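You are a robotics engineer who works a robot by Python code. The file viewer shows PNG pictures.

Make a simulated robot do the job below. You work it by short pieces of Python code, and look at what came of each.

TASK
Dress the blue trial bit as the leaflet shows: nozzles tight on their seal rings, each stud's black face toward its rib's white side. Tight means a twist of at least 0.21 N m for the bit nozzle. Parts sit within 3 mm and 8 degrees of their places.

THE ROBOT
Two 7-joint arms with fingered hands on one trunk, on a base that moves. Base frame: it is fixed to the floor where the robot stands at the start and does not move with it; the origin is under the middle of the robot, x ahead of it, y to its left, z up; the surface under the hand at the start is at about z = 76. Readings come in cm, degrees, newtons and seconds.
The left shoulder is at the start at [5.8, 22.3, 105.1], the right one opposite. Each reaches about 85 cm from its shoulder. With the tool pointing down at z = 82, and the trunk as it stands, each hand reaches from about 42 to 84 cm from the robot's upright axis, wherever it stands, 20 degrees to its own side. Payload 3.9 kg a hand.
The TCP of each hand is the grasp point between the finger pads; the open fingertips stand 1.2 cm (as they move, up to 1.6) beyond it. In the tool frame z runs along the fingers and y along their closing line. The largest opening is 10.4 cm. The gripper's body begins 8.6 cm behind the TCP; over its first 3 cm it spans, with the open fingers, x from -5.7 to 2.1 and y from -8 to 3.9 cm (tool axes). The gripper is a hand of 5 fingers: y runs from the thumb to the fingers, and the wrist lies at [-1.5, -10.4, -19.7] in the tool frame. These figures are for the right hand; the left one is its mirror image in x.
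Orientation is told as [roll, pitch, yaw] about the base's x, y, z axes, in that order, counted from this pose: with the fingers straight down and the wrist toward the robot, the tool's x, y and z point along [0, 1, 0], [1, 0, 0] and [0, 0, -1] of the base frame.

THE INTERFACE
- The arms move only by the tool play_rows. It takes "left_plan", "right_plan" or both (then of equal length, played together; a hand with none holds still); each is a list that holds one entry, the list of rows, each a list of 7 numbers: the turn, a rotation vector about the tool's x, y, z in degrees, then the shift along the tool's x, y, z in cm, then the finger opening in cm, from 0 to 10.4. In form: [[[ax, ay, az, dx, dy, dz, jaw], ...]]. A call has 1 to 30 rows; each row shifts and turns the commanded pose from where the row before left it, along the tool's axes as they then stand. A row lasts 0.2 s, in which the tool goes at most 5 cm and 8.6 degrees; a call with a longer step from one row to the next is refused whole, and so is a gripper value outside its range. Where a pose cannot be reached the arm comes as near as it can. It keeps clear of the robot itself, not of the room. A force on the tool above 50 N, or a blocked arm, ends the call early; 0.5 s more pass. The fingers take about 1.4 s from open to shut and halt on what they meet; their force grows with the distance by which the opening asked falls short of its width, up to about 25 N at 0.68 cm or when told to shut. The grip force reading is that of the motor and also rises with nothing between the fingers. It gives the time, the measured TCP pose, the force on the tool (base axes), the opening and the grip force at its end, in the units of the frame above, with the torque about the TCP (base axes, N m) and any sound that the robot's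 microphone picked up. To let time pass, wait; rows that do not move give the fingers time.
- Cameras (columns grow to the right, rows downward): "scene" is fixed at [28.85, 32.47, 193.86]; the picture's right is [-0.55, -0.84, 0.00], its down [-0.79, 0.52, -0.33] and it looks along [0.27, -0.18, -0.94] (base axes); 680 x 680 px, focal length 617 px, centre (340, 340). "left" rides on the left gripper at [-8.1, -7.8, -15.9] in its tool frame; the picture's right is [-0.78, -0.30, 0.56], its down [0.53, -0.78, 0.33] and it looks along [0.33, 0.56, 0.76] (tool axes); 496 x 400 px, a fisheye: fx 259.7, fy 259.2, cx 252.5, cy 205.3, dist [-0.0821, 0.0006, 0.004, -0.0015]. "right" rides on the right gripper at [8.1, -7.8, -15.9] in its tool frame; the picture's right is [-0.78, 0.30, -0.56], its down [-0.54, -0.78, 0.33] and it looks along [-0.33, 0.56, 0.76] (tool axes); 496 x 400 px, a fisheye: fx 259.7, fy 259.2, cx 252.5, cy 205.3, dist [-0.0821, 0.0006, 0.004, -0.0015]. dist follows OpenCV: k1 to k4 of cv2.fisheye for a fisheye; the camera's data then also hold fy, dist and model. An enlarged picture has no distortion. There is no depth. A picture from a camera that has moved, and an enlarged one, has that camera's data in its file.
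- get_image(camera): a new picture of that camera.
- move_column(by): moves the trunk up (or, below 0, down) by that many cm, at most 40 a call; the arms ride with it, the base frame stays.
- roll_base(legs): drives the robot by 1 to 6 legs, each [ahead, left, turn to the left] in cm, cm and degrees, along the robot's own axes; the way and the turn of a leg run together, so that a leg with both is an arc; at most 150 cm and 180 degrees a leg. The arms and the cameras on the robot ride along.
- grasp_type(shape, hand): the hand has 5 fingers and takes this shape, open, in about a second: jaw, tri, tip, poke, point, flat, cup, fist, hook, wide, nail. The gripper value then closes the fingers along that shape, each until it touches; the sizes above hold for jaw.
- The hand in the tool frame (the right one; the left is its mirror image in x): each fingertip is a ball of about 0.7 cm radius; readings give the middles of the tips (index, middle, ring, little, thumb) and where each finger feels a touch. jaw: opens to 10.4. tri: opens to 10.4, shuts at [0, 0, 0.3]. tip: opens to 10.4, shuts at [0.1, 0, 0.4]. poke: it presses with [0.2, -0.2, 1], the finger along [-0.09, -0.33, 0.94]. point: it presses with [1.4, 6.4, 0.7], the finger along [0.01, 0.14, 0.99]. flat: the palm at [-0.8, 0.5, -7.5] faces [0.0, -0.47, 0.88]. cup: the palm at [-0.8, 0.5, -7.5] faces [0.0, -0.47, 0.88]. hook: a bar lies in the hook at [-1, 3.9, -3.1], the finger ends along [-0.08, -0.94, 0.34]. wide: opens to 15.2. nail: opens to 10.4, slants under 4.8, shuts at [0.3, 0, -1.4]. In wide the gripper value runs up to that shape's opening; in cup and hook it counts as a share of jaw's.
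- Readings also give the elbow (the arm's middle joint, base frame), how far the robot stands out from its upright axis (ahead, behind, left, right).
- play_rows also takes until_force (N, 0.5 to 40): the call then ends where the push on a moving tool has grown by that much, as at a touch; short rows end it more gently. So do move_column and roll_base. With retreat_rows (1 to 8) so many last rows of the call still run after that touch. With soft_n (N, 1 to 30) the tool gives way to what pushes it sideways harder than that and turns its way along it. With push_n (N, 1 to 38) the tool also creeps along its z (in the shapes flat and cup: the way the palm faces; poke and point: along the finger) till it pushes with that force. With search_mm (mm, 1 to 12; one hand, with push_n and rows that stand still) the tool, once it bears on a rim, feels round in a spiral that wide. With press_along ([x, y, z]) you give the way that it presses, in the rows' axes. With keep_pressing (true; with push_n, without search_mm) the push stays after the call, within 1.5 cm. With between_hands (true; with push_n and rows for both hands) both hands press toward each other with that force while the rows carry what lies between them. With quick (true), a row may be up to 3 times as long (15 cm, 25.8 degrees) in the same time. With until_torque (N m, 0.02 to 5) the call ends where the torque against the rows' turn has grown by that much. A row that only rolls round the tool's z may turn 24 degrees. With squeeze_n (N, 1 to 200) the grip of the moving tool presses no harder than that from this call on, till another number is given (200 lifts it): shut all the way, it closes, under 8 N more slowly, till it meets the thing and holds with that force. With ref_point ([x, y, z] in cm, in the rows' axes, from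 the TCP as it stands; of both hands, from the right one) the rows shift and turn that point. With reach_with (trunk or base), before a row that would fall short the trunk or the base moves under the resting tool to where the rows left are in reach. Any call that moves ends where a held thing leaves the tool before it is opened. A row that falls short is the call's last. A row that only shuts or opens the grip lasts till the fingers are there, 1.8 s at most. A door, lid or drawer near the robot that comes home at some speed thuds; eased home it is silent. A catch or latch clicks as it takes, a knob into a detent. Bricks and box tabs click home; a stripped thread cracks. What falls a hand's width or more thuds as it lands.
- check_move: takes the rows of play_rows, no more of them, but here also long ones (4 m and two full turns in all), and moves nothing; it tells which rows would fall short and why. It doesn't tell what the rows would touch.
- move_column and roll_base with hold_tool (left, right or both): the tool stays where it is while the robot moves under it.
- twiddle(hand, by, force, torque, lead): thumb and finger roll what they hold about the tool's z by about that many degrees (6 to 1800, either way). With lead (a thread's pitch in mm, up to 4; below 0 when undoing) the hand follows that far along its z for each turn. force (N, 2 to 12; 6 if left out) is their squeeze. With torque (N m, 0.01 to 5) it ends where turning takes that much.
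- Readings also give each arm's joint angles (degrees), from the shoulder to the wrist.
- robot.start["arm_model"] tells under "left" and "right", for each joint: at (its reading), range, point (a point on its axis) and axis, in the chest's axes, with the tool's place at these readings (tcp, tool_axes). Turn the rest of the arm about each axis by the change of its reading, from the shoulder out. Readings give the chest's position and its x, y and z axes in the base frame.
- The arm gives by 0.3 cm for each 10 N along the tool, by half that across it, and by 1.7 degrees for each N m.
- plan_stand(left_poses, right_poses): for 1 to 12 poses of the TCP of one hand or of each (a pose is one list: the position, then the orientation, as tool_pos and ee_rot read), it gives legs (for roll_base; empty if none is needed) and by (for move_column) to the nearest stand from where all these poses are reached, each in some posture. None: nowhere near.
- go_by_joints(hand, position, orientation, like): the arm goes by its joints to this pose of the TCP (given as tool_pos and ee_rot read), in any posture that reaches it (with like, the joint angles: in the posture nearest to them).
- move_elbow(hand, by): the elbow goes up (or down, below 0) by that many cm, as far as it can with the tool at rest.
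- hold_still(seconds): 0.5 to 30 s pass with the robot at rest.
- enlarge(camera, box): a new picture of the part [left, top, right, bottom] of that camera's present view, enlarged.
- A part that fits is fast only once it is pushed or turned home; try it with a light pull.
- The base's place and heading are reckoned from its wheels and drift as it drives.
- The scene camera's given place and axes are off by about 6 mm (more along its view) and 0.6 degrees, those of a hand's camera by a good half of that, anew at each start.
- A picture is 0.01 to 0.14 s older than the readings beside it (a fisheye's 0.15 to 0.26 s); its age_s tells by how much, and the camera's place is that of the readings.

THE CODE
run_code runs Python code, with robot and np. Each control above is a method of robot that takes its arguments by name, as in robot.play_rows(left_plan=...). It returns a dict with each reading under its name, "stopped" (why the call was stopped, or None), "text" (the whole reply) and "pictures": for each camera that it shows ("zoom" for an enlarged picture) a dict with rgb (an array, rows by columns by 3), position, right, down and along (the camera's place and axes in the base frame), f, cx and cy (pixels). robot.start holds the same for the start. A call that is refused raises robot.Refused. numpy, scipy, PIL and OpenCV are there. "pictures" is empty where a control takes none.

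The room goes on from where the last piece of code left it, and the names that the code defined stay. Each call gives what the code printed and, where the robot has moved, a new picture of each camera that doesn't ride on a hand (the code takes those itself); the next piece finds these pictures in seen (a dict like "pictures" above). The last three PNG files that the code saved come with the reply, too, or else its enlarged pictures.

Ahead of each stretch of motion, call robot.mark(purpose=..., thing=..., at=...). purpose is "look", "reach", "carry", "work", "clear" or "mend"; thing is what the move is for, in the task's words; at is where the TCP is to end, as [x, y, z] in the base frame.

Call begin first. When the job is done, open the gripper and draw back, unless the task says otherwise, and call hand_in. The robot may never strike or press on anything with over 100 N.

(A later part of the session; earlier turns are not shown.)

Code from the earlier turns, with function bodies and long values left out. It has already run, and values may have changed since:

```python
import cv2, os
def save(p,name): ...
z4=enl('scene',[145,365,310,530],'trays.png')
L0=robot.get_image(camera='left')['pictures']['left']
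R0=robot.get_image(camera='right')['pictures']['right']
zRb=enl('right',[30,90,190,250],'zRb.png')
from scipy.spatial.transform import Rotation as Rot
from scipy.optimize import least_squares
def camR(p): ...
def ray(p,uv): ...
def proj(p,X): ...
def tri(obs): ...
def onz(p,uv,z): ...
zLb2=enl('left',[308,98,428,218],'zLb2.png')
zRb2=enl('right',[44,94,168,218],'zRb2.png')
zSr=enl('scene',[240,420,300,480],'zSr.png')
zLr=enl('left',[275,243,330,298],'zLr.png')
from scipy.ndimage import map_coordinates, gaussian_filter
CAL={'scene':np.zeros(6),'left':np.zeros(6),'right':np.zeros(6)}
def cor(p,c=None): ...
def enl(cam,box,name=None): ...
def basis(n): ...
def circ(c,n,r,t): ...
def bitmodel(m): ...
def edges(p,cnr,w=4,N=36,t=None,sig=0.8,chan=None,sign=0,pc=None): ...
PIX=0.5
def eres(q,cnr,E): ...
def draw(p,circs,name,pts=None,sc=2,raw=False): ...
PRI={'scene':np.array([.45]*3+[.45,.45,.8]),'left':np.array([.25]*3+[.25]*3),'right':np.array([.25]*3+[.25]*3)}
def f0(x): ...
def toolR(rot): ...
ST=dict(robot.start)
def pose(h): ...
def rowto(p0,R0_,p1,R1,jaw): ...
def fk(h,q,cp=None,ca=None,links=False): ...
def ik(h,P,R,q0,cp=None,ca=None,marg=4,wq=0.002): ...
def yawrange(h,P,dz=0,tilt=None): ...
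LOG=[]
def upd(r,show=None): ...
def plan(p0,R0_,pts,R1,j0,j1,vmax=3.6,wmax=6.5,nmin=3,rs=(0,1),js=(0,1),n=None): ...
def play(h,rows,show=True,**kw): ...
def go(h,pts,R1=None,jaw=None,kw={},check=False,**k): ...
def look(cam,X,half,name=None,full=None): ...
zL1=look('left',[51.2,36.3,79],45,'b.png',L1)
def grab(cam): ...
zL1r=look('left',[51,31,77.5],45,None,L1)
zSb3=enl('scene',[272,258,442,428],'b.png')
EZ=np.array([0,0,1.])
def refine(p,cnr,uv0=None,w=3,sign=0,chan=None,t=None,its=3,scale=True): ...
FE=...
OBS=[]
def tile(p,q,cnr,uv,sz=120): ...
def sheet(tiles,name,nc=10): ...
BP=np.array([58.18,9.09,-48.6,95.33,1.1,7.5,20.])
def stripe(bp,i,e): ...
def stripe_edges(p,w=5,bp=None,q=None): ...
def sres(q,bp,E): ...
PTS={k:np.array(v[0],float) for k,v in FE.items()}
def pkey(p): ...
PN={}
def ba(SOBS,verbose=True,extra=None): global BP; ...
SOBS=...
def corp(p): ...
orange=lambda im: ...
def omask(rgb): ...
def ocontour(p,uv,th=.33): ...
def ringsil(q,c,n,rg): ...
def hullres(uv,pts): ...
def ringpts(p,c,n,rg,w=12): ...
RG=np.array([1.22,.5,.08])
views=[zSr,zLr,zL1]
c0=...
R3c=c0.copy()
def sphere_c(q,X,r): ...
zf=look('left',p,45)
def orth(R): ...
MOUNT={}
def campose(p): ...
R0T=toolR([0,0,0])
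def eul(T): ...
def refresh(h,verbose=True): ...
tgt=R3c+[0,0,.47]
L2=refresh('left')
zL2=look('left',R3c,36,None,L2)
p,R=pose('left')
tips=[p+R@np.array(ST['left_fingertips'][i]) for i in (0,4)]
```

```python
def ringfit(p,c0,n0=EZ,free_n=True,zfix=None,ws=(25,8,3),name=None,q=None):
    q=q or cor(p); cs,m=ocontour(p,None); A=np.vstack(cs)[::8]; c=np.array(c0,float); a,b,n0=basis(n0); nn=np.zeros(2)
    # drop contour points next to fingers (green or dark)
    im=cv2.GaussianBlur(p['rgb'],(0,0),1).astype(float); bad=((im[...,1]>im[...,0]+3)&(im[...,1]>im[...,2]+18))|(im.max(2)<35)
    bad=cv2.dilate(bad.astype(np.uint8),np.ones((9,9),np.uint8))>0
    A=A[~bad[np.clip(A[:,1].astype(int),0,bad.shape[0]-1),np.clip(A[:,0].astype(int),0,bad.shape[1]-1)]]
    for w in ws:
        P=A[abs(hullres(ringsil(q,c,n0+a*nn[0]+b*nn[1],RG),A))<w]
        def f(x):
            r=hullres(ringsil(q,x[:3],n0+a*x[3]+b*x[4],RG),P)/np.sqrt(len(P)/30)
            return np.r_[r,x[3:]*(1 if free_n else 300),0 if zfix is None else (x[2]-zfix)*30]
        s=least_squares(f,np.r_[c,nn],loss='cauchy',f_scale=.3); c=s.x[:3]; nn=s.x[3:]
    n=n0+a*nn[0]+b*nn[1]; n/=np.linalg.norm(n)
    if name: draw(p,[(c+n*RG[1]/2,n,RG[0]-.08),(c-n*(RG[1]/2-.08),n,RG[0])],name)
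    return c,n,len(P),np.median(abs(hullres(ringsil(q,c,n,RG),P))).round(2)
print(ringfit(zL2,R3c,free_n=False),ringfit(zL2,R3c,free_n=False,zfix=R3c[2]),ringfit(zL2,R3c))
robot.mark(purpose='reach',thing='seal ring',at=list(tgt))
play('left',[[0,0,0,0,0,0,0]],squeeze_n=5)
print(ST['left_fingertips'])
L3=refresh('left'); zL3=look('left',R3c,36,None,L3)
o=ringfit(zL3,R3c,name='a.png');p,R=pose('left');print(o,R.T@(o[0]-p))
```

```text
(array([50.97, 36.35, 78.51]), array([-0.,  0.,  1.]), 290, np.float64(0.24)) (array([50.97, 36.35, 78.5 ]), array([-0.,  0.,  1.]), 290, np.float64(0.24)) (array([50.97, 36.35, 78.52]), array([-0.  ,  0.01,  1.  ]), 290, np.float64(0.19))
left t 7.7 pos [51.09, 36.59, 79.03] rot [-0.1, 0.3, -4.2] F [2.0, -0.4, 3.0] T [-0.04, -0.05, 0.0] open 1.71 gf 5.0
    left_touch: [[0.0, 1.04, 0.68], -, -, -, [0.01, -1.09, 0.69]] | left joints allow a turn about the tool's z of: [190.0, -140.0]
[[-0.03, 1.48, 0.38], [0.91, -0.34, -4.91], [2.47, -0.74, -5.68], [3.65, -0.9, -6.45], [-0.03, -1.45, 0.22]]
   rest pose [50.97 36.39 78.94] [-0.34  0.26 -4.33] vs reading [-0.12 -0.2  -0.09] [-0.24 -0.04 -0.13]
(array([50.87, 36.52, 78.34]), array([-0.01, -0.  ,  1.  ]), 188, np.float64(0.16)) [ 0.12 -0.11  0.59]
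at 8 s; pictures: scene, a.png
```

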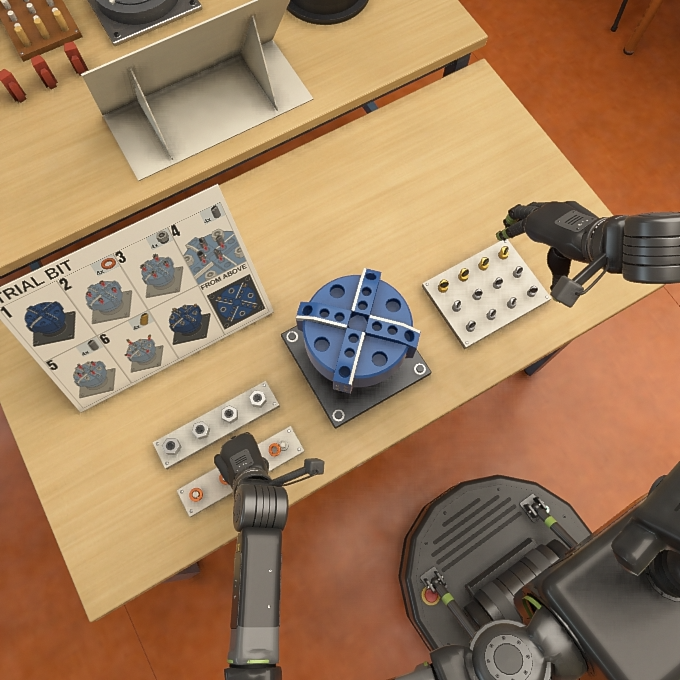

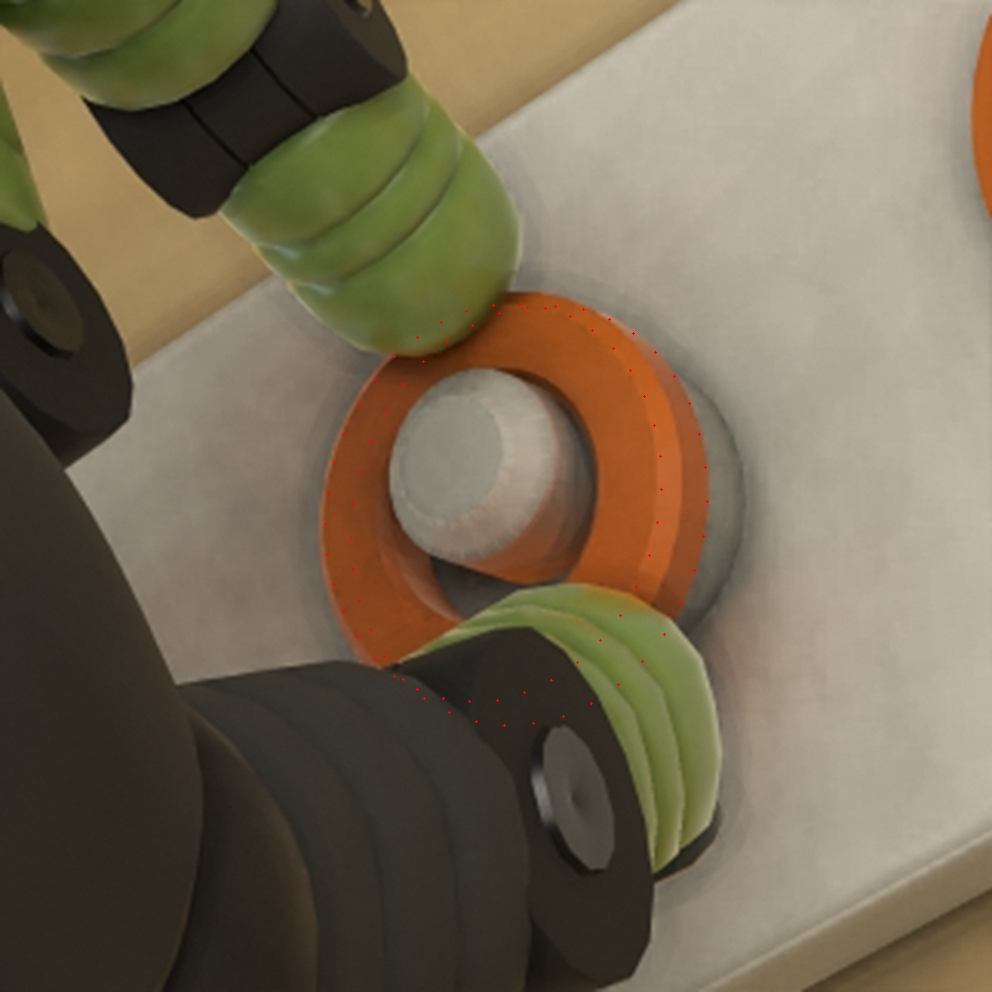

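```python
robot.mark(purpose='mend',thing='seal ring',at=[51.1,36.6,78.5])
play('left',[[0,0,0,0,0,0,3.2],[0,0,0,.1,.04,.22,3.2],[0,0,0,.08,.04,.23,3.2],[0,0,0,0,0,0,3.2]])
L4=refresh('left'); zL4=look('left',R3c,36,None,L4)
o=ringfit(zL4,R3c,free_n=False);p,R=pose('left');print(o,R.T@(o[0]-p),ST['left_fingertips'])
play('left',[[0,0,0,0,0,0,0]],squeeze_n=5)
print(ST['left_fingertips'])
L5=refresh('left'); zL5=look('left',R3c,36,None,L5)
o=ringfit(zL5,R3c,name='a.png');p,R=pose('left');print(o,R.T@(o[0]-p))
```

```text
left t 9.5 pos [51.12, 36.64, 78.52] rot [-0.2, 0.4, -4.3] F [1.0, 0.4, 1.4] T [0.02, -0.01, 0.02] open 3.43 gf 0.1
    left joints allow a turn about the tool's z of: [180.0, -140.0]
   rest pose [50.94 36.65 78.61] [-0.23  0.31 -4.21] vs reading [-0.18  0.01  0.09] [-0.03 -0.09  0.09]
(array([43.3 , 30.84, 90.82]), array([ 0., -0.,  1.]), 92, np.float64(0.84)) [ -6.4   -7.26 -12.14] [[0.06, 2.45, 0.39], [0.76, -0.3, -4.73], [2.48, -0.7, -5.49], [3.62, -0.77, -6.23], [-0.02, -2.31, 0.34]]
left t 11.4 pos [51.12, 36.79, 78.69] rot [-0.1, 0.2, -4.3] F [3.3, 0.8, 2.9] T [0.02, -0.1, -0.02] open 1.09 gf 5.3
    left_touch: [[0.07, 1.42, 1.24], -, -, -, [-0.11, -0.57, 0.34]] | left joints allow a turn about the tool's z of: [180.0, -140.0]
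[[-0.06, 1.32, 0.51], [0.76, -0.25, -4.95], [2.5, -0.71, -5.7], [3.62, -0.79, -6.32], [0.07, -1.12, 0.22]]
   rest pose [51.15 36.62 78.64] [-0.31  0.04 -4.16] vs reading [ 0.03 -0.17 -0.05] [-0.21 -0.16  0.14]
(array([53.13, 37.32, 76.51]), array([ 0.82, -0.12,  0.56]), 122, np.float64(0.43)) [0.86 1.92 2.13]
at 11 s; pictures: scene, a.png
```

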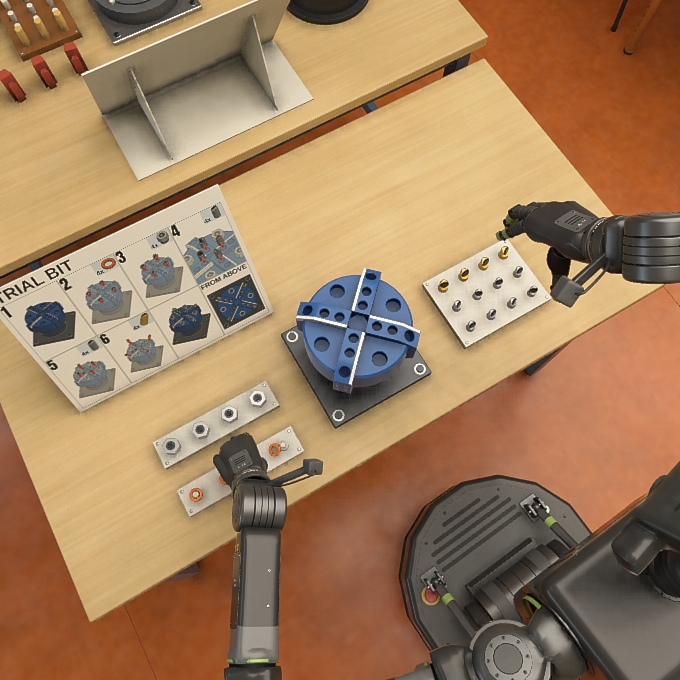

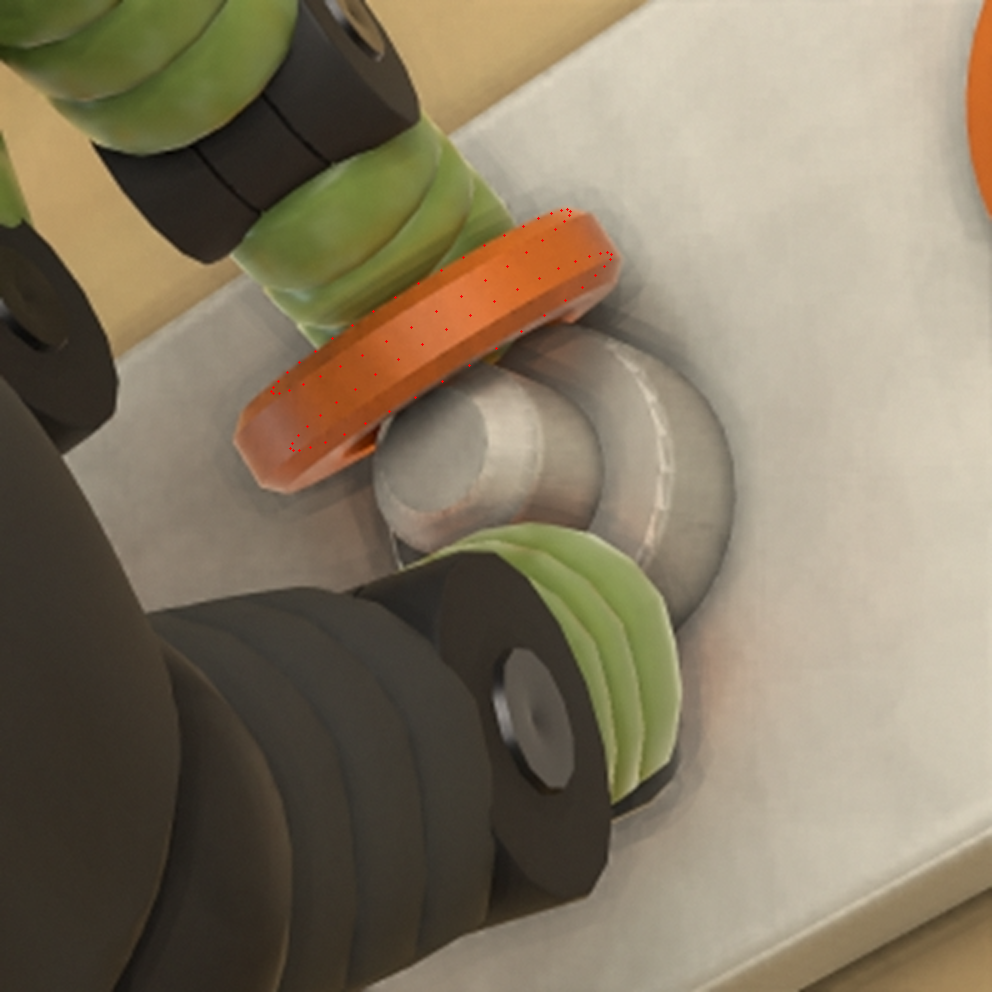

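```python
save(cv2.resize(zL4['rgb'],None,fx=2,fy=2,interpolation=cv2.INTER_CUBIC),'a.png')
print(LOG[-2]['text']);print(LOG[-1]['text'])
a=look('right',[52,36.5,78.5],14,'b.png')
a=look('scene',[52,36.5,78.5],30,'c.png')
```

```text
clock: 9.5
left_tool_pos: [51.12, 36.64, 78.52]
left_ee_rot: [-0.2, 0.4, -4.3]
left_force: [1.0, 0.4, 1.4]
left_ft_torque: [0.02, -0.01, 0.02]
left_opening: 3.43
left_grip_force: 0.1
left_shape: tip
left_fingertips: [[0.06, 2.45, 0.39], [0.76, -0.3, -4.73], [2.48, -0.7, -5.49], [3.62, -0.77, -6.23], [-0.02, -2.31, 0.34]]
left_joint angles: [74.7, 76.3, -75.4, 109.6, 60.3, -52.2, 37.2]
left_elbow: [14.38, 53.53, 102.29]
right_tool_pos: [46.3, -11.43, 114.65]
right_ee_rot: [0.0, 0.2, 0.0]
right_force: [-0.3, 0.3, -0.5]
right_ft_torque: [-0.01, -0.01, 0.01]
right_opening: 10.34
right_grip_force: 0.1
right_shape: jaw
right_fingertips: [[0.52, 5.78, 0.23], [-1.15, 5.97, 0.45], [-2.78, 5.94, -0.03], [-4.26, 5.73, -1.96], [-0.04, -5.86, 0.21]]
right_joint angles: [120.9, 31.3, -61.4, 102.4, -98.9, 112.6, -113.9]
right_elbow: [32.0, -37.92, 117.42]
left joints allow a turn about the tool's z of: [180.0, -140.0]
trunk travel left (down, up): [-18.2, 21.0]
robot x, y, heading: [-0.16, 0.14, 0.0]
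stands out: [55.8, 42.1, 60.6, 45.2]
chest position: [1.68, 0.25, 106.36]
chest axes: [[0.9874, -0.0002, -0.1582], [0.0, 1.0, -0.0012], [0.1582, 0.0012, 0.9874]]
clock: 11.4
left_tool_pos: [51.12, 36.79, 78.69]
left_ee_rot: [-0.1, 0.2, -4.3]
left_force: [3.3, 0.8, 2.9]
left_mean force: [1.25, -0.05, 1.23]
left_ft_torque: [0.02, -0.1, -0.02]
left_opening: 1.09
left_grip_force: 5.3
left_shape: tip
left_fingertips: [[-0.06, 1.32, 0.51], [0.76, -0.25, -4.95], [2.5, -0.71, -5.7], [3.62, -0.79, -6.32], [0.07, -1.12, 0.22]]
left_touch: [[0.07, 1.42, 1.24], -, -, -, [-0.11, -0.57, 0.34]]
left_joint angles: [74.7, 76.3, -75.3, 109.5, 60.2, -52.1, 37.2]
left_elbow: [14.38, 53.53, 102.29]
right_tool_pos: [46.33, -11.44, 114.63]
right_ee_rot: [0.0, 0.2, 0.0]
right_force: [0.8, 0.7, 0.0]
right_mean force: [0.24, 0.05, -0.08]
right_ft_torque: [-0.02, 0.01, -0.01]
right_opening: 10.34
right_grip_force: 0.1
right_shape: jaw
right_fingertips: [[0.52, 5.78, 0.23], [-1.15, 5.97, 0.45], [-2.78, 5.94, -0.03], [-4.26, 5.73, -1.96], [-0.04, -5.86, 0.21]]
right_joint angles: [120.9, 31.2, -61.4, 102.4, -98.9, 112.6, -113.9]
right_elbow: [32.0, -37.92, 117.42]
left joints allow a turn about the tool's z of: [180.0, -140.0]
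trunk travel left (down, up): [-18.2, 21.0]
robot x, y, heading: [-0.16, 0.14, 0.0]
stands out: [55.5, 42.1, 60.6, 45.2]
chest position: [1.69, 0.24, 106.36]
chest axes: [[0.9874, -0.0002, -0.1583], [0.0, 1.0, -0.0011], [0.1583, 0.0011, 0.9874]]
at 11 s; pictures: a.png, b.png, c.png
```

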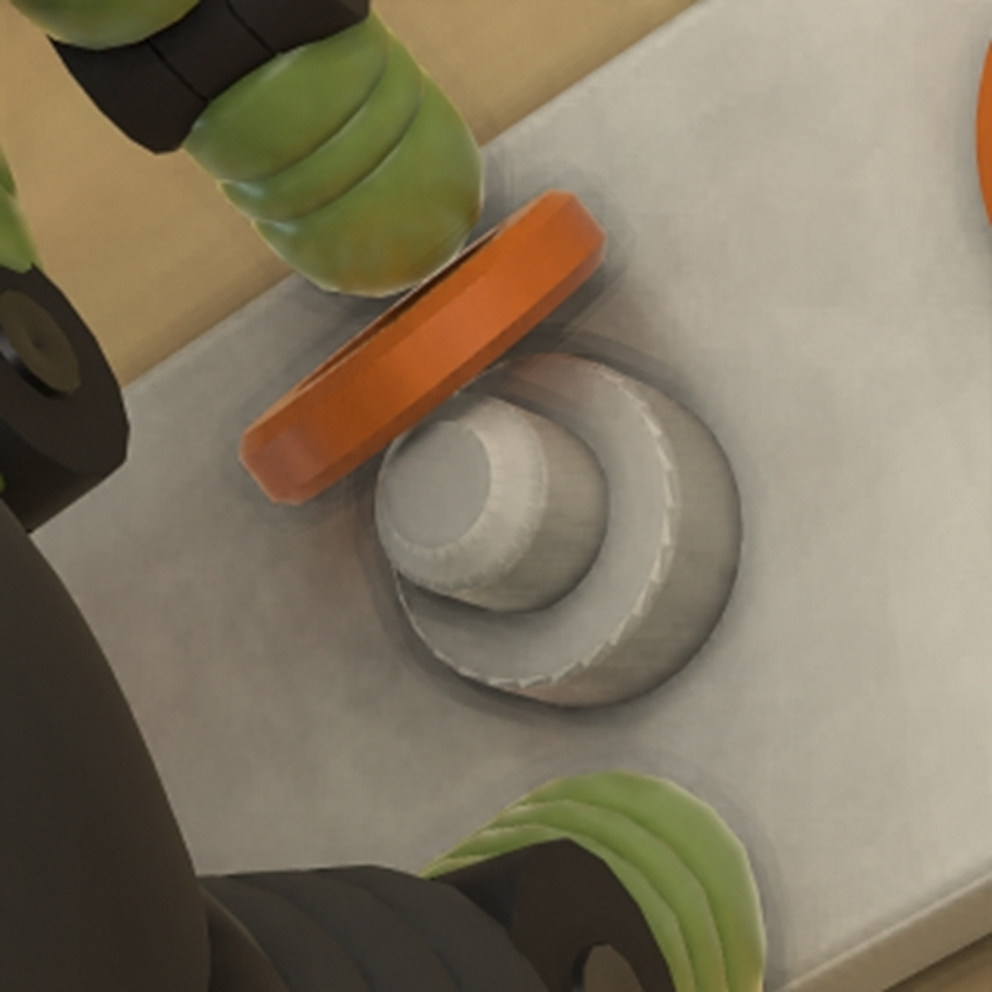

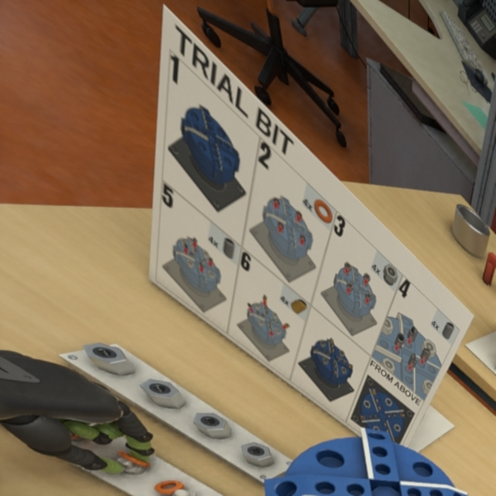

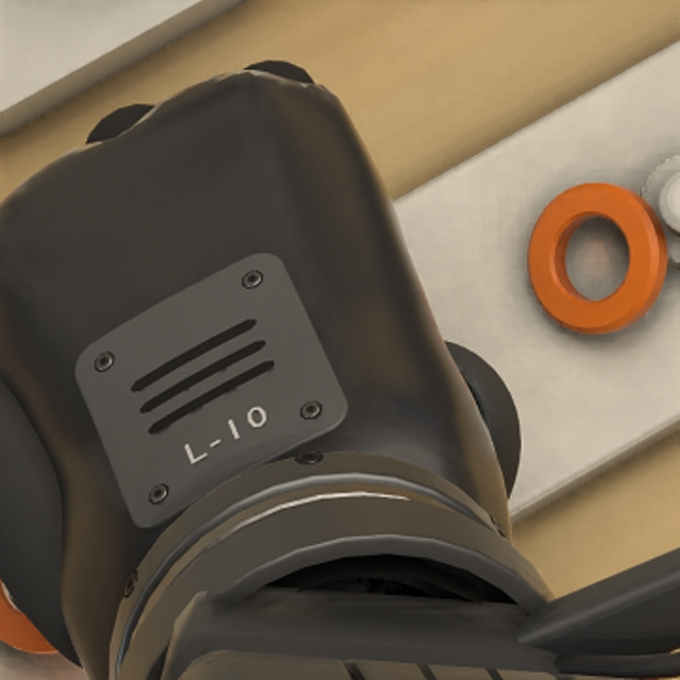

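```python
def ringfit2(p,c0,n0,name=None,zfix=None):
    # start by matching the silhouette of the largest orange blob near the guess
    q=cor(p); cs,m=ocontour(p,None); uv=proj(q,c0)
    cs=[c for c in cs if len(c)>400]; C=min(cs,key=lambda c:np.linalg.norm(c.mean(0)-uv)-len(c)*.01)
    from scipy.spatial import ConvexHull
    P=C[::10]; hv=ConvexHull(C).equations; P=P[(P@hv[:,:2].T+hv[:,2]).max(1)>-1.5]
    a,b,n0=basis(n0)
    def f(x): return np.r_[hullres(ringsil(q,x[:3],n0+a*x[3]+b*x[4],RG),P),0 if zfix is None else (x[2]-zfix)*100]
    s=least_squares(f,np.r_[c0,0,0],loss='soft_l1',f_scale=1); n=n0+a*s.x[3]+b*s.x[4]; n/=np.linalg.norm(n)
    return ringfit(p,s.x[:3],n,ws=(4,2),name=name,zfix=zfix)
for z,Lx,nm in ((zL4,L4,'a.png'),(zL5,L5,'b.png')):
    o=ringfit2(z,np.array([52.3,36.4,78.6]),[.85,0,.5],nm); P,T=campose(Lx); print(o,'tool',T.T@(o[0]-P),T.T@o[1])
    c,n=o[:2]; print(' lowest point',c[2]-1.17*np.hypot(*n[:2])-.19*abs(n[2]))
pc=np.array([50.97,36.37,0])
draw(zL4,[(pc+EZ*77.47,EZ,.95),(pc+EZ*78.25,EZ,.93),(pc+EZ*79.0,EZ,.52),(pc+EZ*79.2,EZ,.33)],'c.png');
print(proj(cor(grab('right')),[52,36.5,78.5]))
```

```text
(array([52.08, 36.65, 78.24]), array([0.88, 0.05, 0.48]), 175, np.float64(0.27)) tool [0.09 1.14 0.37] [ 0.11  0.87 -0.48]
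 lowest point 77.11778390397457
(array([52.31, 36.42, 78.62]), array([ 0.86, -0.01,  0.51]), 10, np.float64(0.77)) tool [-0.11  1.17  0.02] [ 0.05  0.86 -0.52]
 lowest point 77.51960261182872
[ 13.94 144.79]
at 11 s; pictures: a.png, b.png, c.png
```

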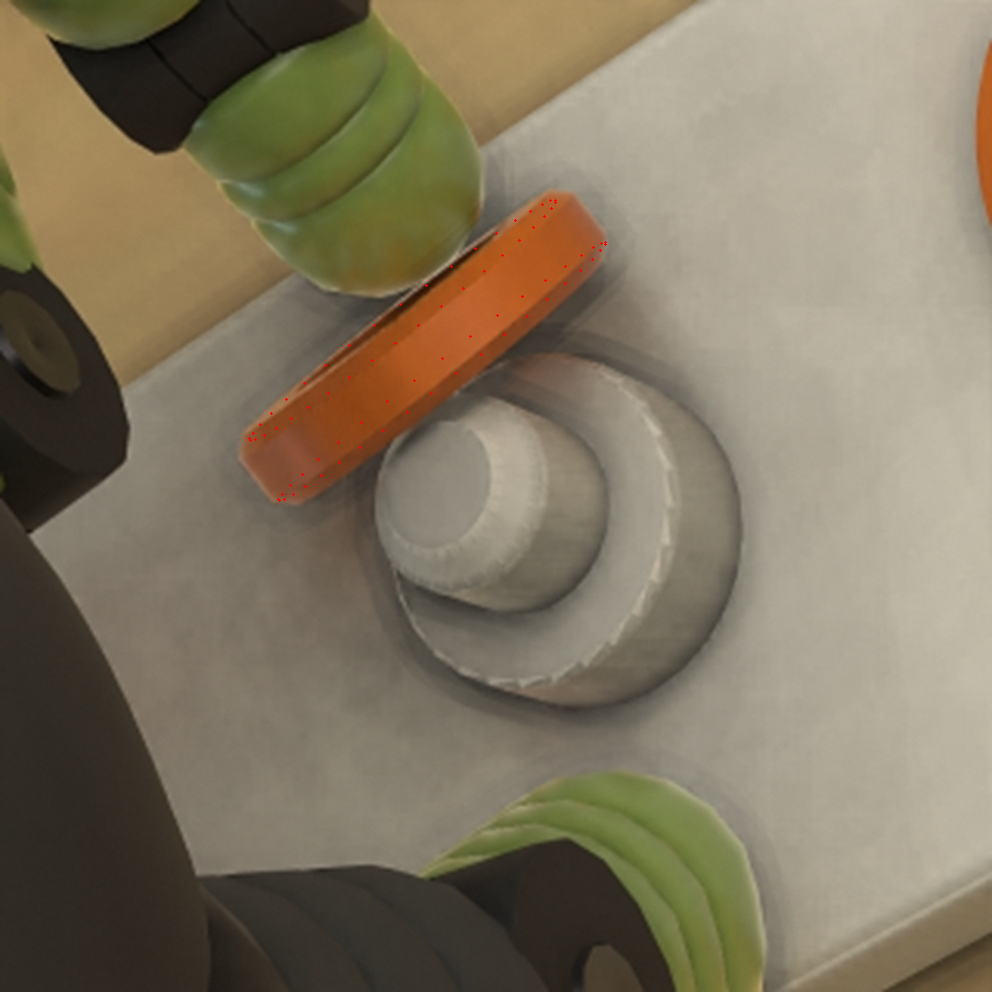

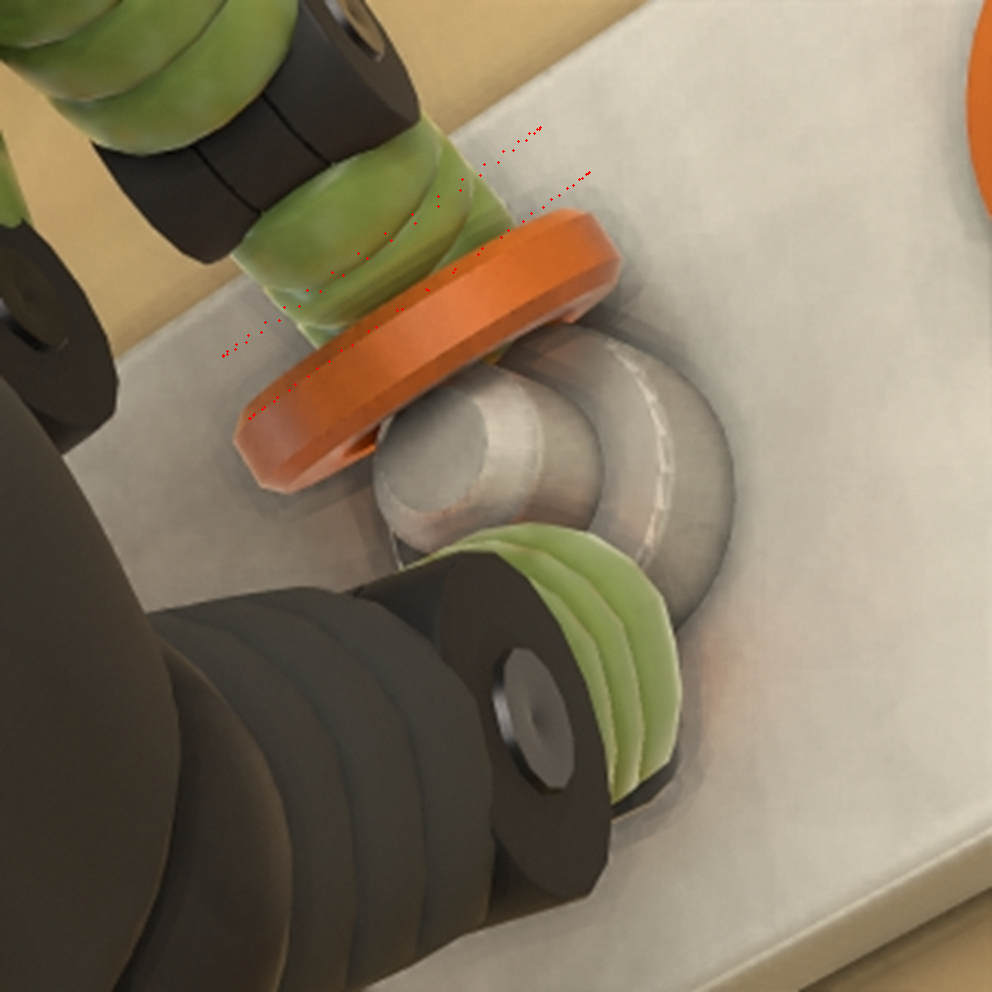

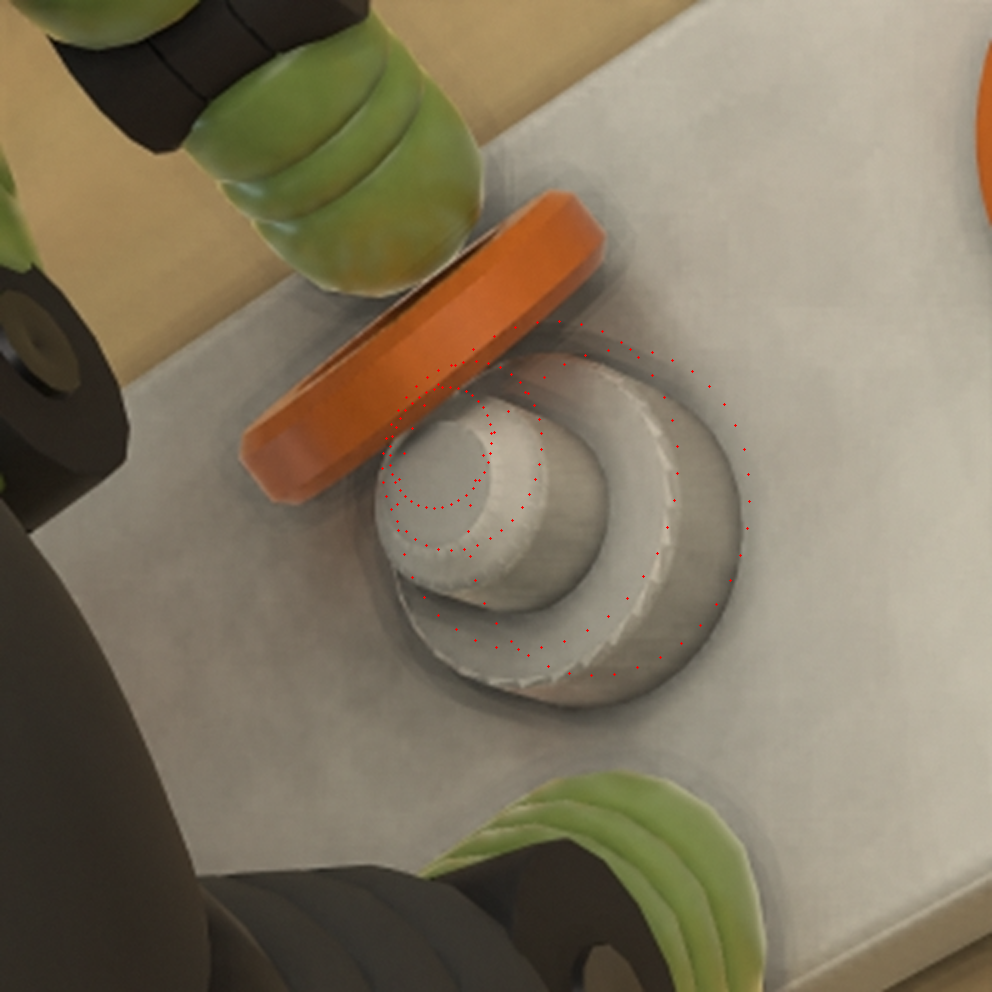

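```python
Rf=grab('right')
for b in ([14,140,24,150],[16,138,40,162],[20,140,30,150]):
    a=enl('right',b); print(b,a['rgb'].shape,a['f'],a['cx'],a['cy'])
save(a,'a.png')
save(cv2.resize(Rf['rgb'][115:175,0:60],None,fx=14,fy=14,interpolation=cv2.INTER_CUBIC),'b.png')
save(cv2.resize(L5['rgb'],None,fx=2,fy=2,interpolation=cv2.INTER_CUBIC),'c.png')
```

```text
[14, 140, 24, 150] (496, 496, 3) 1850.3 3111.5 990.8
[16, 138, 40, 162] (496, 496, 3) 1233.5 1993.2 684.8
[20, 140, 30, 150] (496, 496, 3) 1850.3 2930.3 961.4
at 11 s; pictures: a.png, b.png, c.png
```

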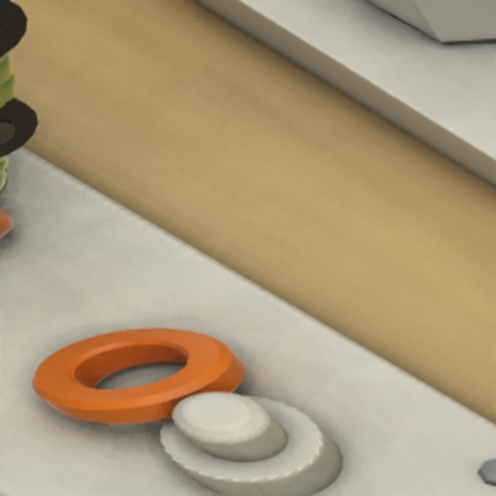

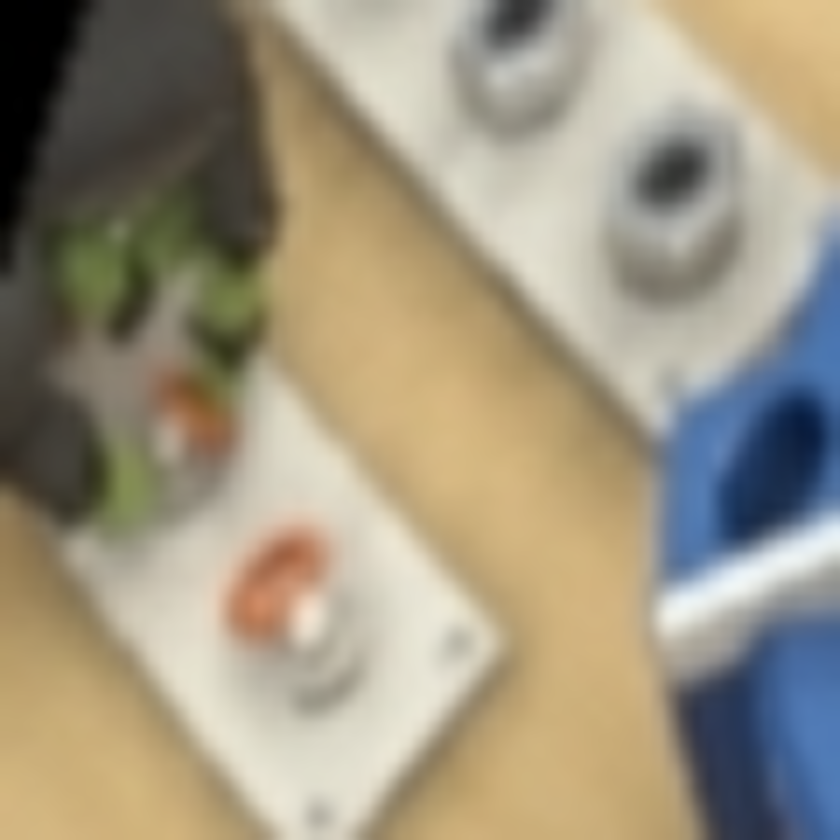

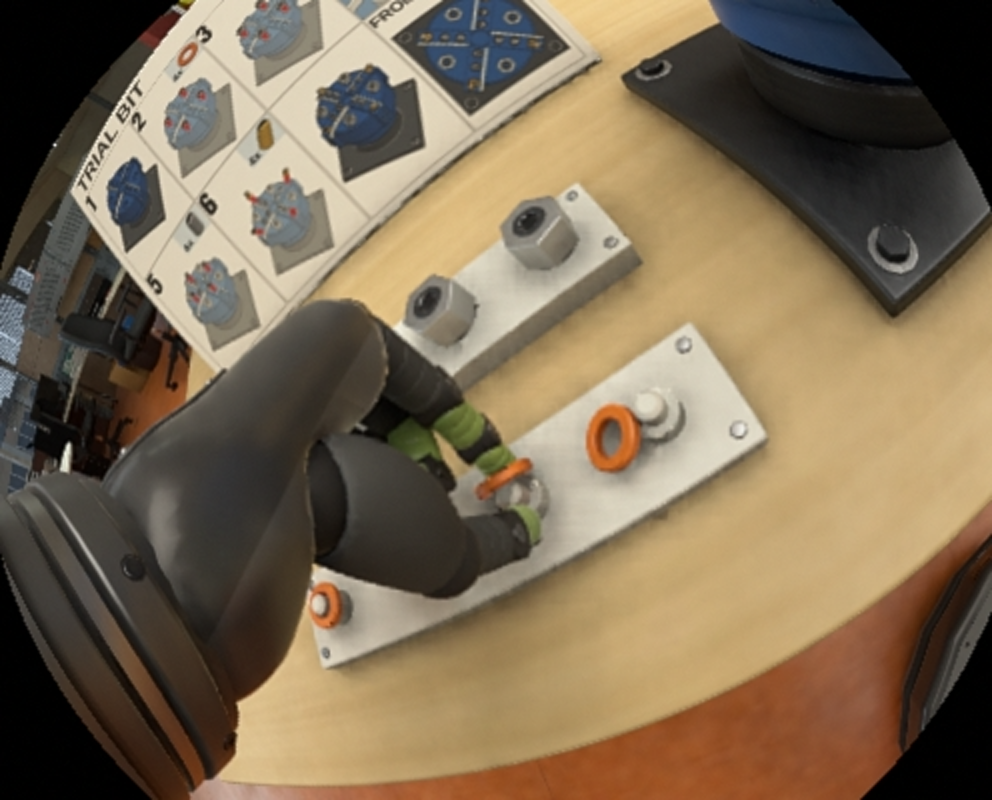

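```python
def virt(p,X,half_cm,sz=900,up=None):
    # re-aim a picture at X: a virtual pinhole camera (already corrected), same centre
    q=corp(p); d=np.array(X,float)-q['position']; D=np.linalg.norm(d); d/=D
    rt=np.cross(d,EZ if up is None else up); rt/=np.linalg.norm(rt); dn=np.cross(d,rt)
    v=dict(position=q['position'],right=rt,down=dn,along=d,f=sz/2*D/half_cm,cx=sz/2,cy=sz/2)
    g=np.mgrid[0:sz,0:sz]+.5; P=q['position']+D*(d+((g[1]-v['cx'])/v['f'])[...,None]*rt+((g[0]-v['cy'])/v['f'])[...,None]*dn)
    uv=(proj(q,P)-.5).astype(np.float32); v['rgb']=cv2.remap(p['rgb'],uv[...,0],uv[...,1],cv2.INTER_CUBIC); return v
def locate(p_list_feats):
    pass
zRf=enl('right',[5,138,21,154])
zL5n=look('left',[61,32,79.5],46,None,L5); zL5r=look('left',[51,30,77.5],46,None,L5); zL5b=look('left',[49.6,18.8,78],25,None,L5)
def autoobs(p,keys,w=10,add=True):
    out=[]
    for k in keys:
        r=.86 if k[0]=='n' and k[1].isdigit() else 1.16 if k[0]=='w' else .345
        sg=-1 if k[0]=='w' else 1; q=corp(p); uv=proj(q,PTS[k])
        # coarse search for the best shift
        im=gaussian_filter(p['rgb'].astype(float).mean(2),1.2); t=np.linspace(0,2*np.pi,40,endpoint=False)
        ei,eo=proj(q,circ(PTS[k],EZ,r*.9,t)),proj(q,circ(PTS[k],EZ,r*1.12,t))
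        sh=np.stack(np.meshgrid(np.arange(-w,w+1),np.arange(-w,w+1)),-1).reshape(-1,1,2)
        sm=lambda e:map_coordinates(im,[(e+sh)[...,1]-.5,(e+sh)[...,0]-.5],order=1,mode='nearest')
        sc=np.clip(sg*(sm(eo)-sm(ei)),-30,30).mean(1); uv=uv+sh[np.argmax(sc),0]
        o=refine(p,(PTS[k],EZ,r),uv,w=3,sign=sg)
        if o is not None and o[2]<.6 and abs(o[1]/r-1)<.12: out.append((p,k,o[0]))
        else: print('no',k,None if o is None else o[1:3])
    if add: OBS.extend(out)
    return out
o=autoobs(zL5n,['n3','n4','na','nb'],20)+autoobs(zL5r,['ra','rb'],20)+autoobs(zL5b,['w3'],25)
for p,k,uv in o: print(k,uv-proj(cor(p),PTS[k]))
import inspect
POSN=np.array([.08]*3+[.08]*3)
def ba(SOBS,verbose=True,extra=None):
    global BP
    cams=list(CAL); keys=[k for k in PTS if any(o[1]==k for o in OBS)]
    pk=sorted({pkey(o[0]) for o in OBS+SOBS if o[0]['cam']!='scene'})
    x0=np.r_[np.concatenate([CAL[c] for c in cams]),BP,np.concatenate([PTS[k] for k in keys]),np.concatenate([PN.get(k,np.zeros(6)) for k in pk]),np.zeros(len(SOBS))]
    def un(x):
        C={c:x[6*i:6*i+6] for i,c in enumerate(cams)}; bp=x[18:25]; P={k:x[25+3*i:28+3*i] for i,k in enumerate(keys)}
        o=25+3*len(keys); N={k:x[o+6*i:o+6*i+6] for i,k in enumerate(pk)}; return C,bp,P,N,x[o+6*len(pk):]
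    KK={id(o[0]):pkey(o[0]) for o in OBS+SOBS}
    def f(x,parts=False):
        C,bp,P,N,bias=un(x); Q={}
        def gq(p):
            if id(p) not in Q: Q[id(p)]=cor(p,C[p['cam']]+N.get(KK[id(p)],0))
            return Q[id(p)]
        r1=[(proj(gq(p),P[k])-uv)/(.12+.005*p['f']/np.linalg.norm(P[k]-p['position'])) for p,k,uv in OBS if k in P]
        r2=[(sres(gq(p),bp,E)-b)/.4 for (p,E),b in zip(SOBS,bias)]
        r3=[C[c]/PRI[c] for c in cams]+[N[k]/POSN for k in pk]+[bias/.4]
        zz=lambda ks:[(P[a][2]-P[ks[0]][2])/.015 for a in ks[1:] if a in P and ks[0] in P]
        r4=np.array(zz(['n1','n2','n3','n4'])+zz(['ra','rb'])+zz(['na','nb'])+zz(['w1','w2','w3','w4'])+zz(['sa','sb','sc']))
        if parts: return r1,r2,r3,r4
        return np.concatenate(r1+r2+r3+[r4]+([extra(C)] if extra else []))
    s=least_squares(f,x0,loss='soft_l1',f_scale=2); C,BP,P,N,bias=un(s.x); CAL.update(C); PTS.update(P); PN.update(N)
    if verbose:
        r1,r2,r3,r4=f(s.x,True); cov=np.sqrt(np.diag(np.linalg.pinv(s.jac.T@s.jac)))
        print('pts rms',np.std(r1).round(2),'max',np.abs(r1).max().round(1),'stripe rms',np.array([np.std(r) for r in r2]))
        for i,c in enumerate(cams): print(c,CAL[c],'+-',cov[6*i:6*i+6])
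        print('BP',BP,'+-',cov[18:25]); print('pose noise rms',np.sqrt((np.array(list(N.values()))**2).mean(0)))
    return s
PRI['left']=PRI['right']=np.array([.25]*3+[.3,.3,.4])
print(pkey(zRf),pkey(zRb))
zRfb=look('right',[58,9,95],62)
for w in (8,3): E=stripe_edges(zRfb,w)
SOBS.append((zRfb,stripe_edges(zRfb,5)))
zRfr=look('right',[51,29,77.5],13);zRfn=look('right',[60.7,33,80],15);zRfw=look('right',[49.6,18.8,78],14)
o=autoobs(zRfr,['ra','rb'],25)+autoobs(zRfn,['n3','n4'],25)+autoobs(zRfw,['w3'],25)
s=ba(SOBS)
def tool_true(p):
    # the tool's pose from a localised hand picture
    q=corp(p); c=cor(p); t,Rm=MOUNT[p['cam']]; P,T=campose(p)
    dR=camR(q).T@camR(c); return q['position']+dR@(P-c['position']),dR@T
P,T=tool_true(zL5); print(P,eul(T))
tips=[P+T@np.array(ST['left_fingertips'][i]) for i in (0,4)]
v=virt(zRf,[51.5,36.5,78.6],3)
draw(v,[sphere_c(v,X,.7) for X in tips],'a.png',pts=tips,sc=1,raw=True)
v2=virt(zL5,[51.2,36.5,78.4],2.6)
draw(v2,[sphere_c(v2,X,.7) for X in tips],'b.png',pts=tips,sc=1,raw=True);
```

```text
no nb None
n3 [1.87 3.21]
n4 [-0.07  4.46]
na [-0.88  4.99]
ra [-2.98  2.26]
rb [-4.05  0.64]
w3 [-10.44   4.56]
('right', np.float64(38.47), np.float64(-3.08), np.float64(130.46)) ('right', np.float64(38.37), np.float64(-3.13), np.float64(130.36))
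pts rms 0.33 max 1.0 stripe rms [0.17 0.17 0.18 0.22]
scene [-0.11 -0.4  -0.45 -0.42  0.27  0.15] +- [0.06 0.08 0.15 0.25 0.24 0.33]
left [ 0.09 -0.21 -0.09  0.1   0.23  0.25] +- [0.11 0.09 0.14 0.21 0.24 0.28]
right [-0.2   0.37 -0.02  0.63 -0.01 -0.12] +- [0.11 0.09 0.14 0.26 0.21 0.26]
BP [ 58.21   9.07 -48.73  95.36   1.15   7.51  25.08] +- [0.23 0.24 0.16 0.28 0.01 0.04 0.38]
pose noise rms [0.02 0.03 0.07 0.03 0.04 0.05]
[51.11 36.6  78.71] [-0.31  0.06 -4.23]
at 11 s; pictures: a.png, b.png
```

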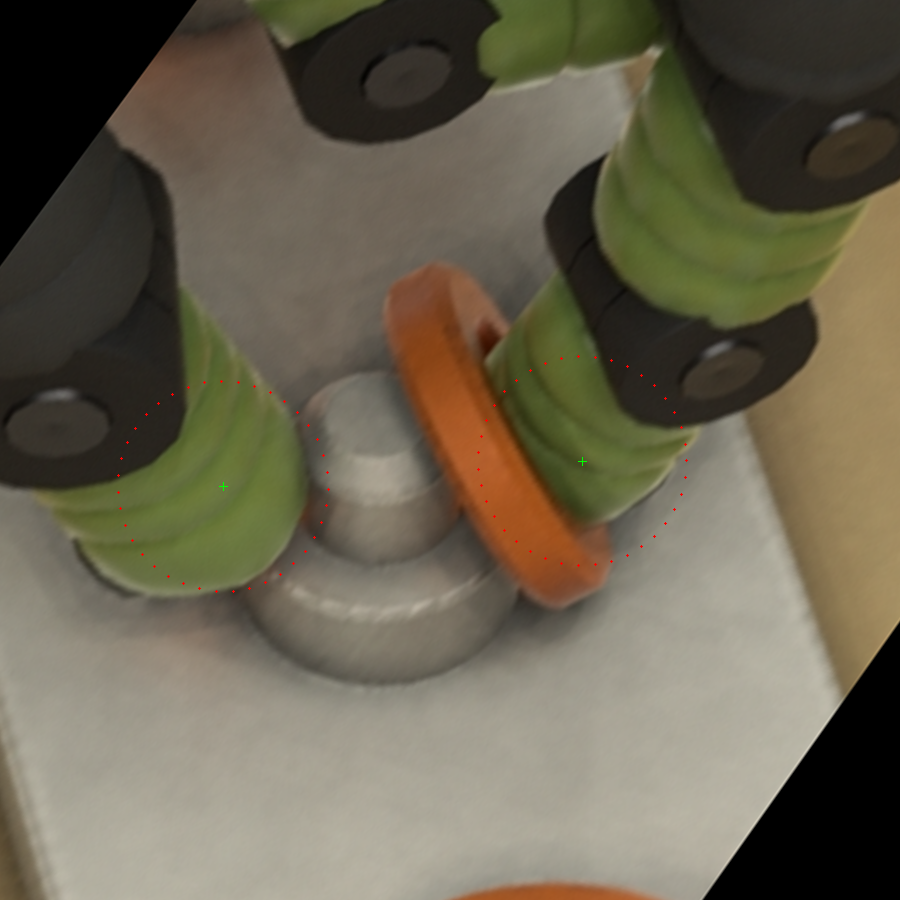

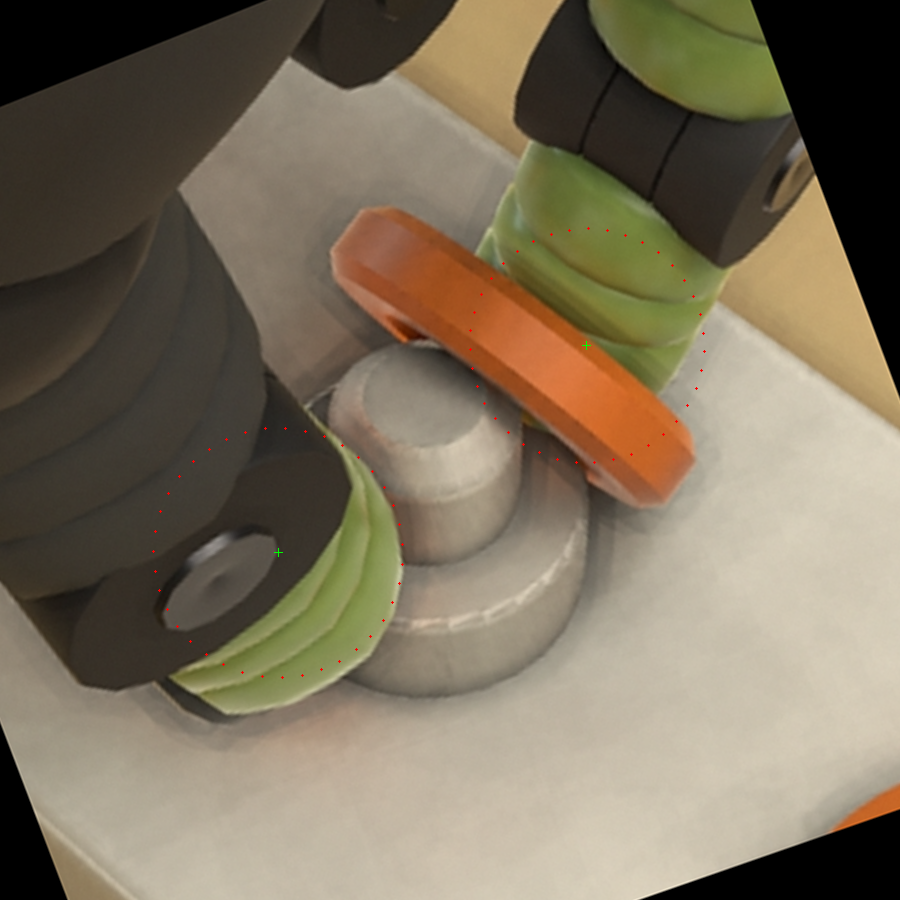

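```python
def pinch_cam(h,c,pt=(0,0,.4)):
    t,Rm=MOUNT[h]; pos=t+Rm.T@c[3:]; R2=Rot.from_rotvec(np.radians(c[:3])).as_matrix()@Rm
    return R2@(np.array(pt)-pos)
CALold=np.array([0.08,-0.2,-0.04,0.14,0.22,0.24])
pc_=pinch_cam('left',CALold); PINCH={'left':pc_*(1-.45/np.linalg.norm(pc_))}; print(PINCH)
# average the mount over the samples so far
t,Rm=MOUNT['left']; T=toolR([0,0,-4]); dR=T.T@Rot.from_euler('xyz',[-.16,-.09,.05],degrees=True).as_matrix()@T
MOUNT['left']=(dR@t+T.T@np.array([-.04,-.125,-.017]),Rm@dR.T); print(MOUNT['left'][0],MOUNT['left'][1].round(3).tolist())
Mx=np.diag([-1,1,1]); MOUNT['left']=((MOUNT['left'][0]+np.array([-8.1,-7.8,-15.9]))/2,MOUNT['left'][1])
print(MOUNT['right'][1].round(3).tolist()); MOUNT['right']=(Mx@MOUNT['left'][0],Mx@MOUNT['left'][1]@Mx)
extra=lambda C:np.concatenate([(pinch_cam(h,C[h])-PINCH[h])/np.array([.03,.03,.08]) for h in PINCH])
s=ba(SOBS,extra=extra)
for k in PTS: print(k,PTS[k],end='; ')
def ringmulti(views,c0,n0=EZ,free_n=False,ws=(25,6,3)):
    c=np.array(c0,float); a,b,n0=basis(n0); nn=np.zeros(2); AA=[np.vstack(ocontour(p,None)[0])[::8] for p in views]; Q=[corp(p) for p in views]
    for w in ws:
        PP=[A[abs(hullres(ringsil(q,c,n0+a*nn[0]+b*nn[1],RG),A))<w*min(1,q['f']/np.linalg.norm(c-q['position'])/50)] for q,A in zip(Q,AA)]
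        f=lambda x:np.concatenate([hullres(ringsil(q,x[:3],n0+a*x[3]+b*x[4],RG),P)/np.sqrt(len(P)/30) for q,P in zip(Q,PP)]+[x[3:]*(1 if free_n else 300)])
        s=least_squares(f,np.r_[c,nn],loss='cauchy',f_scale=.2); c=s.x[:3]; nn=s.x[3:]
    n=n0+a*nn[0]+b*nn[1]; return c,n/np.linalg.norm(n),np.median(abs(s.fun)).round(2)
R3c=ringmulti([zSr,zLr,zL1],R3c+[.2,.15,-.37])[0]; print('\nR3',R3c)
RINGS={}
for k,uv in (('R1',(210,534)),('R2',(334,464))):
    RINGS[k]=ringfit(z4,onz(cor(z4),uv,R3c[2]),free_n=False,zfix=R3c[2],ws=(8,4,2))[0]
RINGS['R4']=ringmulti([zSr,zLr,zL1r,zL5r],onz(cor(zSr),(393,338),R3c[2]-.4),[0,.38,.92],True); print(RINGS)
```

```text
{'left': array([ 0.31,  3.19, 18.72])}
[ -8.1   -7.93 -15.8 ] [[-0.776, -0.296, 0.557], [0.535, -0.777, 0.332], [0.335, 0.556, 0.761]]
[[-0.774, 0.296, -0.559], [-0.536, -0.777, 0.331], [-0.337, 0.556, 0.76]]
pts rms 0.33 max 1.0 stripe rms [0.17 0.17 0.18 0.22]
scene [-0.11 -0.4  -0.46 -0.69  0.4   0.42] +- [0.05 0.08 0.15 0.14 0.12 0.23]
left [ 0.09 -0.21 -0.1   0.08  0.4   0.7 ] +- [0.1  0.09 0.13 0.04 0.04 0.08]
right [-0.2   0.36 -0.03  0.3  -0.11  0.14] +- [0.11 0.09 0.13 0.13 0.11 0.12]
BP [ 58.36   9.3  -48.74  94.97   1.15   7.52  25.07] +- [0.11 0.08 0.16 0.1  0.01 0.04 0.38]
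pose noise rms [0.02 0.03 0.07 0.03 0.04 0.05]
n1 [61.91 48.11 79.61]; n2 [61.52 42.13 79.61]; n3 [61.13 36.14 79.61]; n4 [60.74 30.16 79.62]; ra [52.62 28.48 77.04]; rb [48.63 28.73 77.03]; na [62.69 27.73 77.64]; nb [58.5  27.99 77.64]; w3 [49.8  19.05 77.51]; w2 [48.61  0.68 77.51]; w1 [68.16 17.85 77.51]; w4 [67.01 -0.53 77.51]; sa [ 62.37 -11.25  77.66]; sb [ 47.8  -10.3   77.66]; sc [ 61.11 -30.83  77.66]; 
R3 [51.18 36.8  78.01]
{'R1': array([51.94, 48.77, 78.01]), 'R2': array([51.53, 42.7 , 78.01]), 'R4': (array([50.99, 32.59, 77.66]), array([0.09, 0.39, 0.92]), np.float64(0.1))}
at 11 s; pictures: none, as the robot has not moved
```

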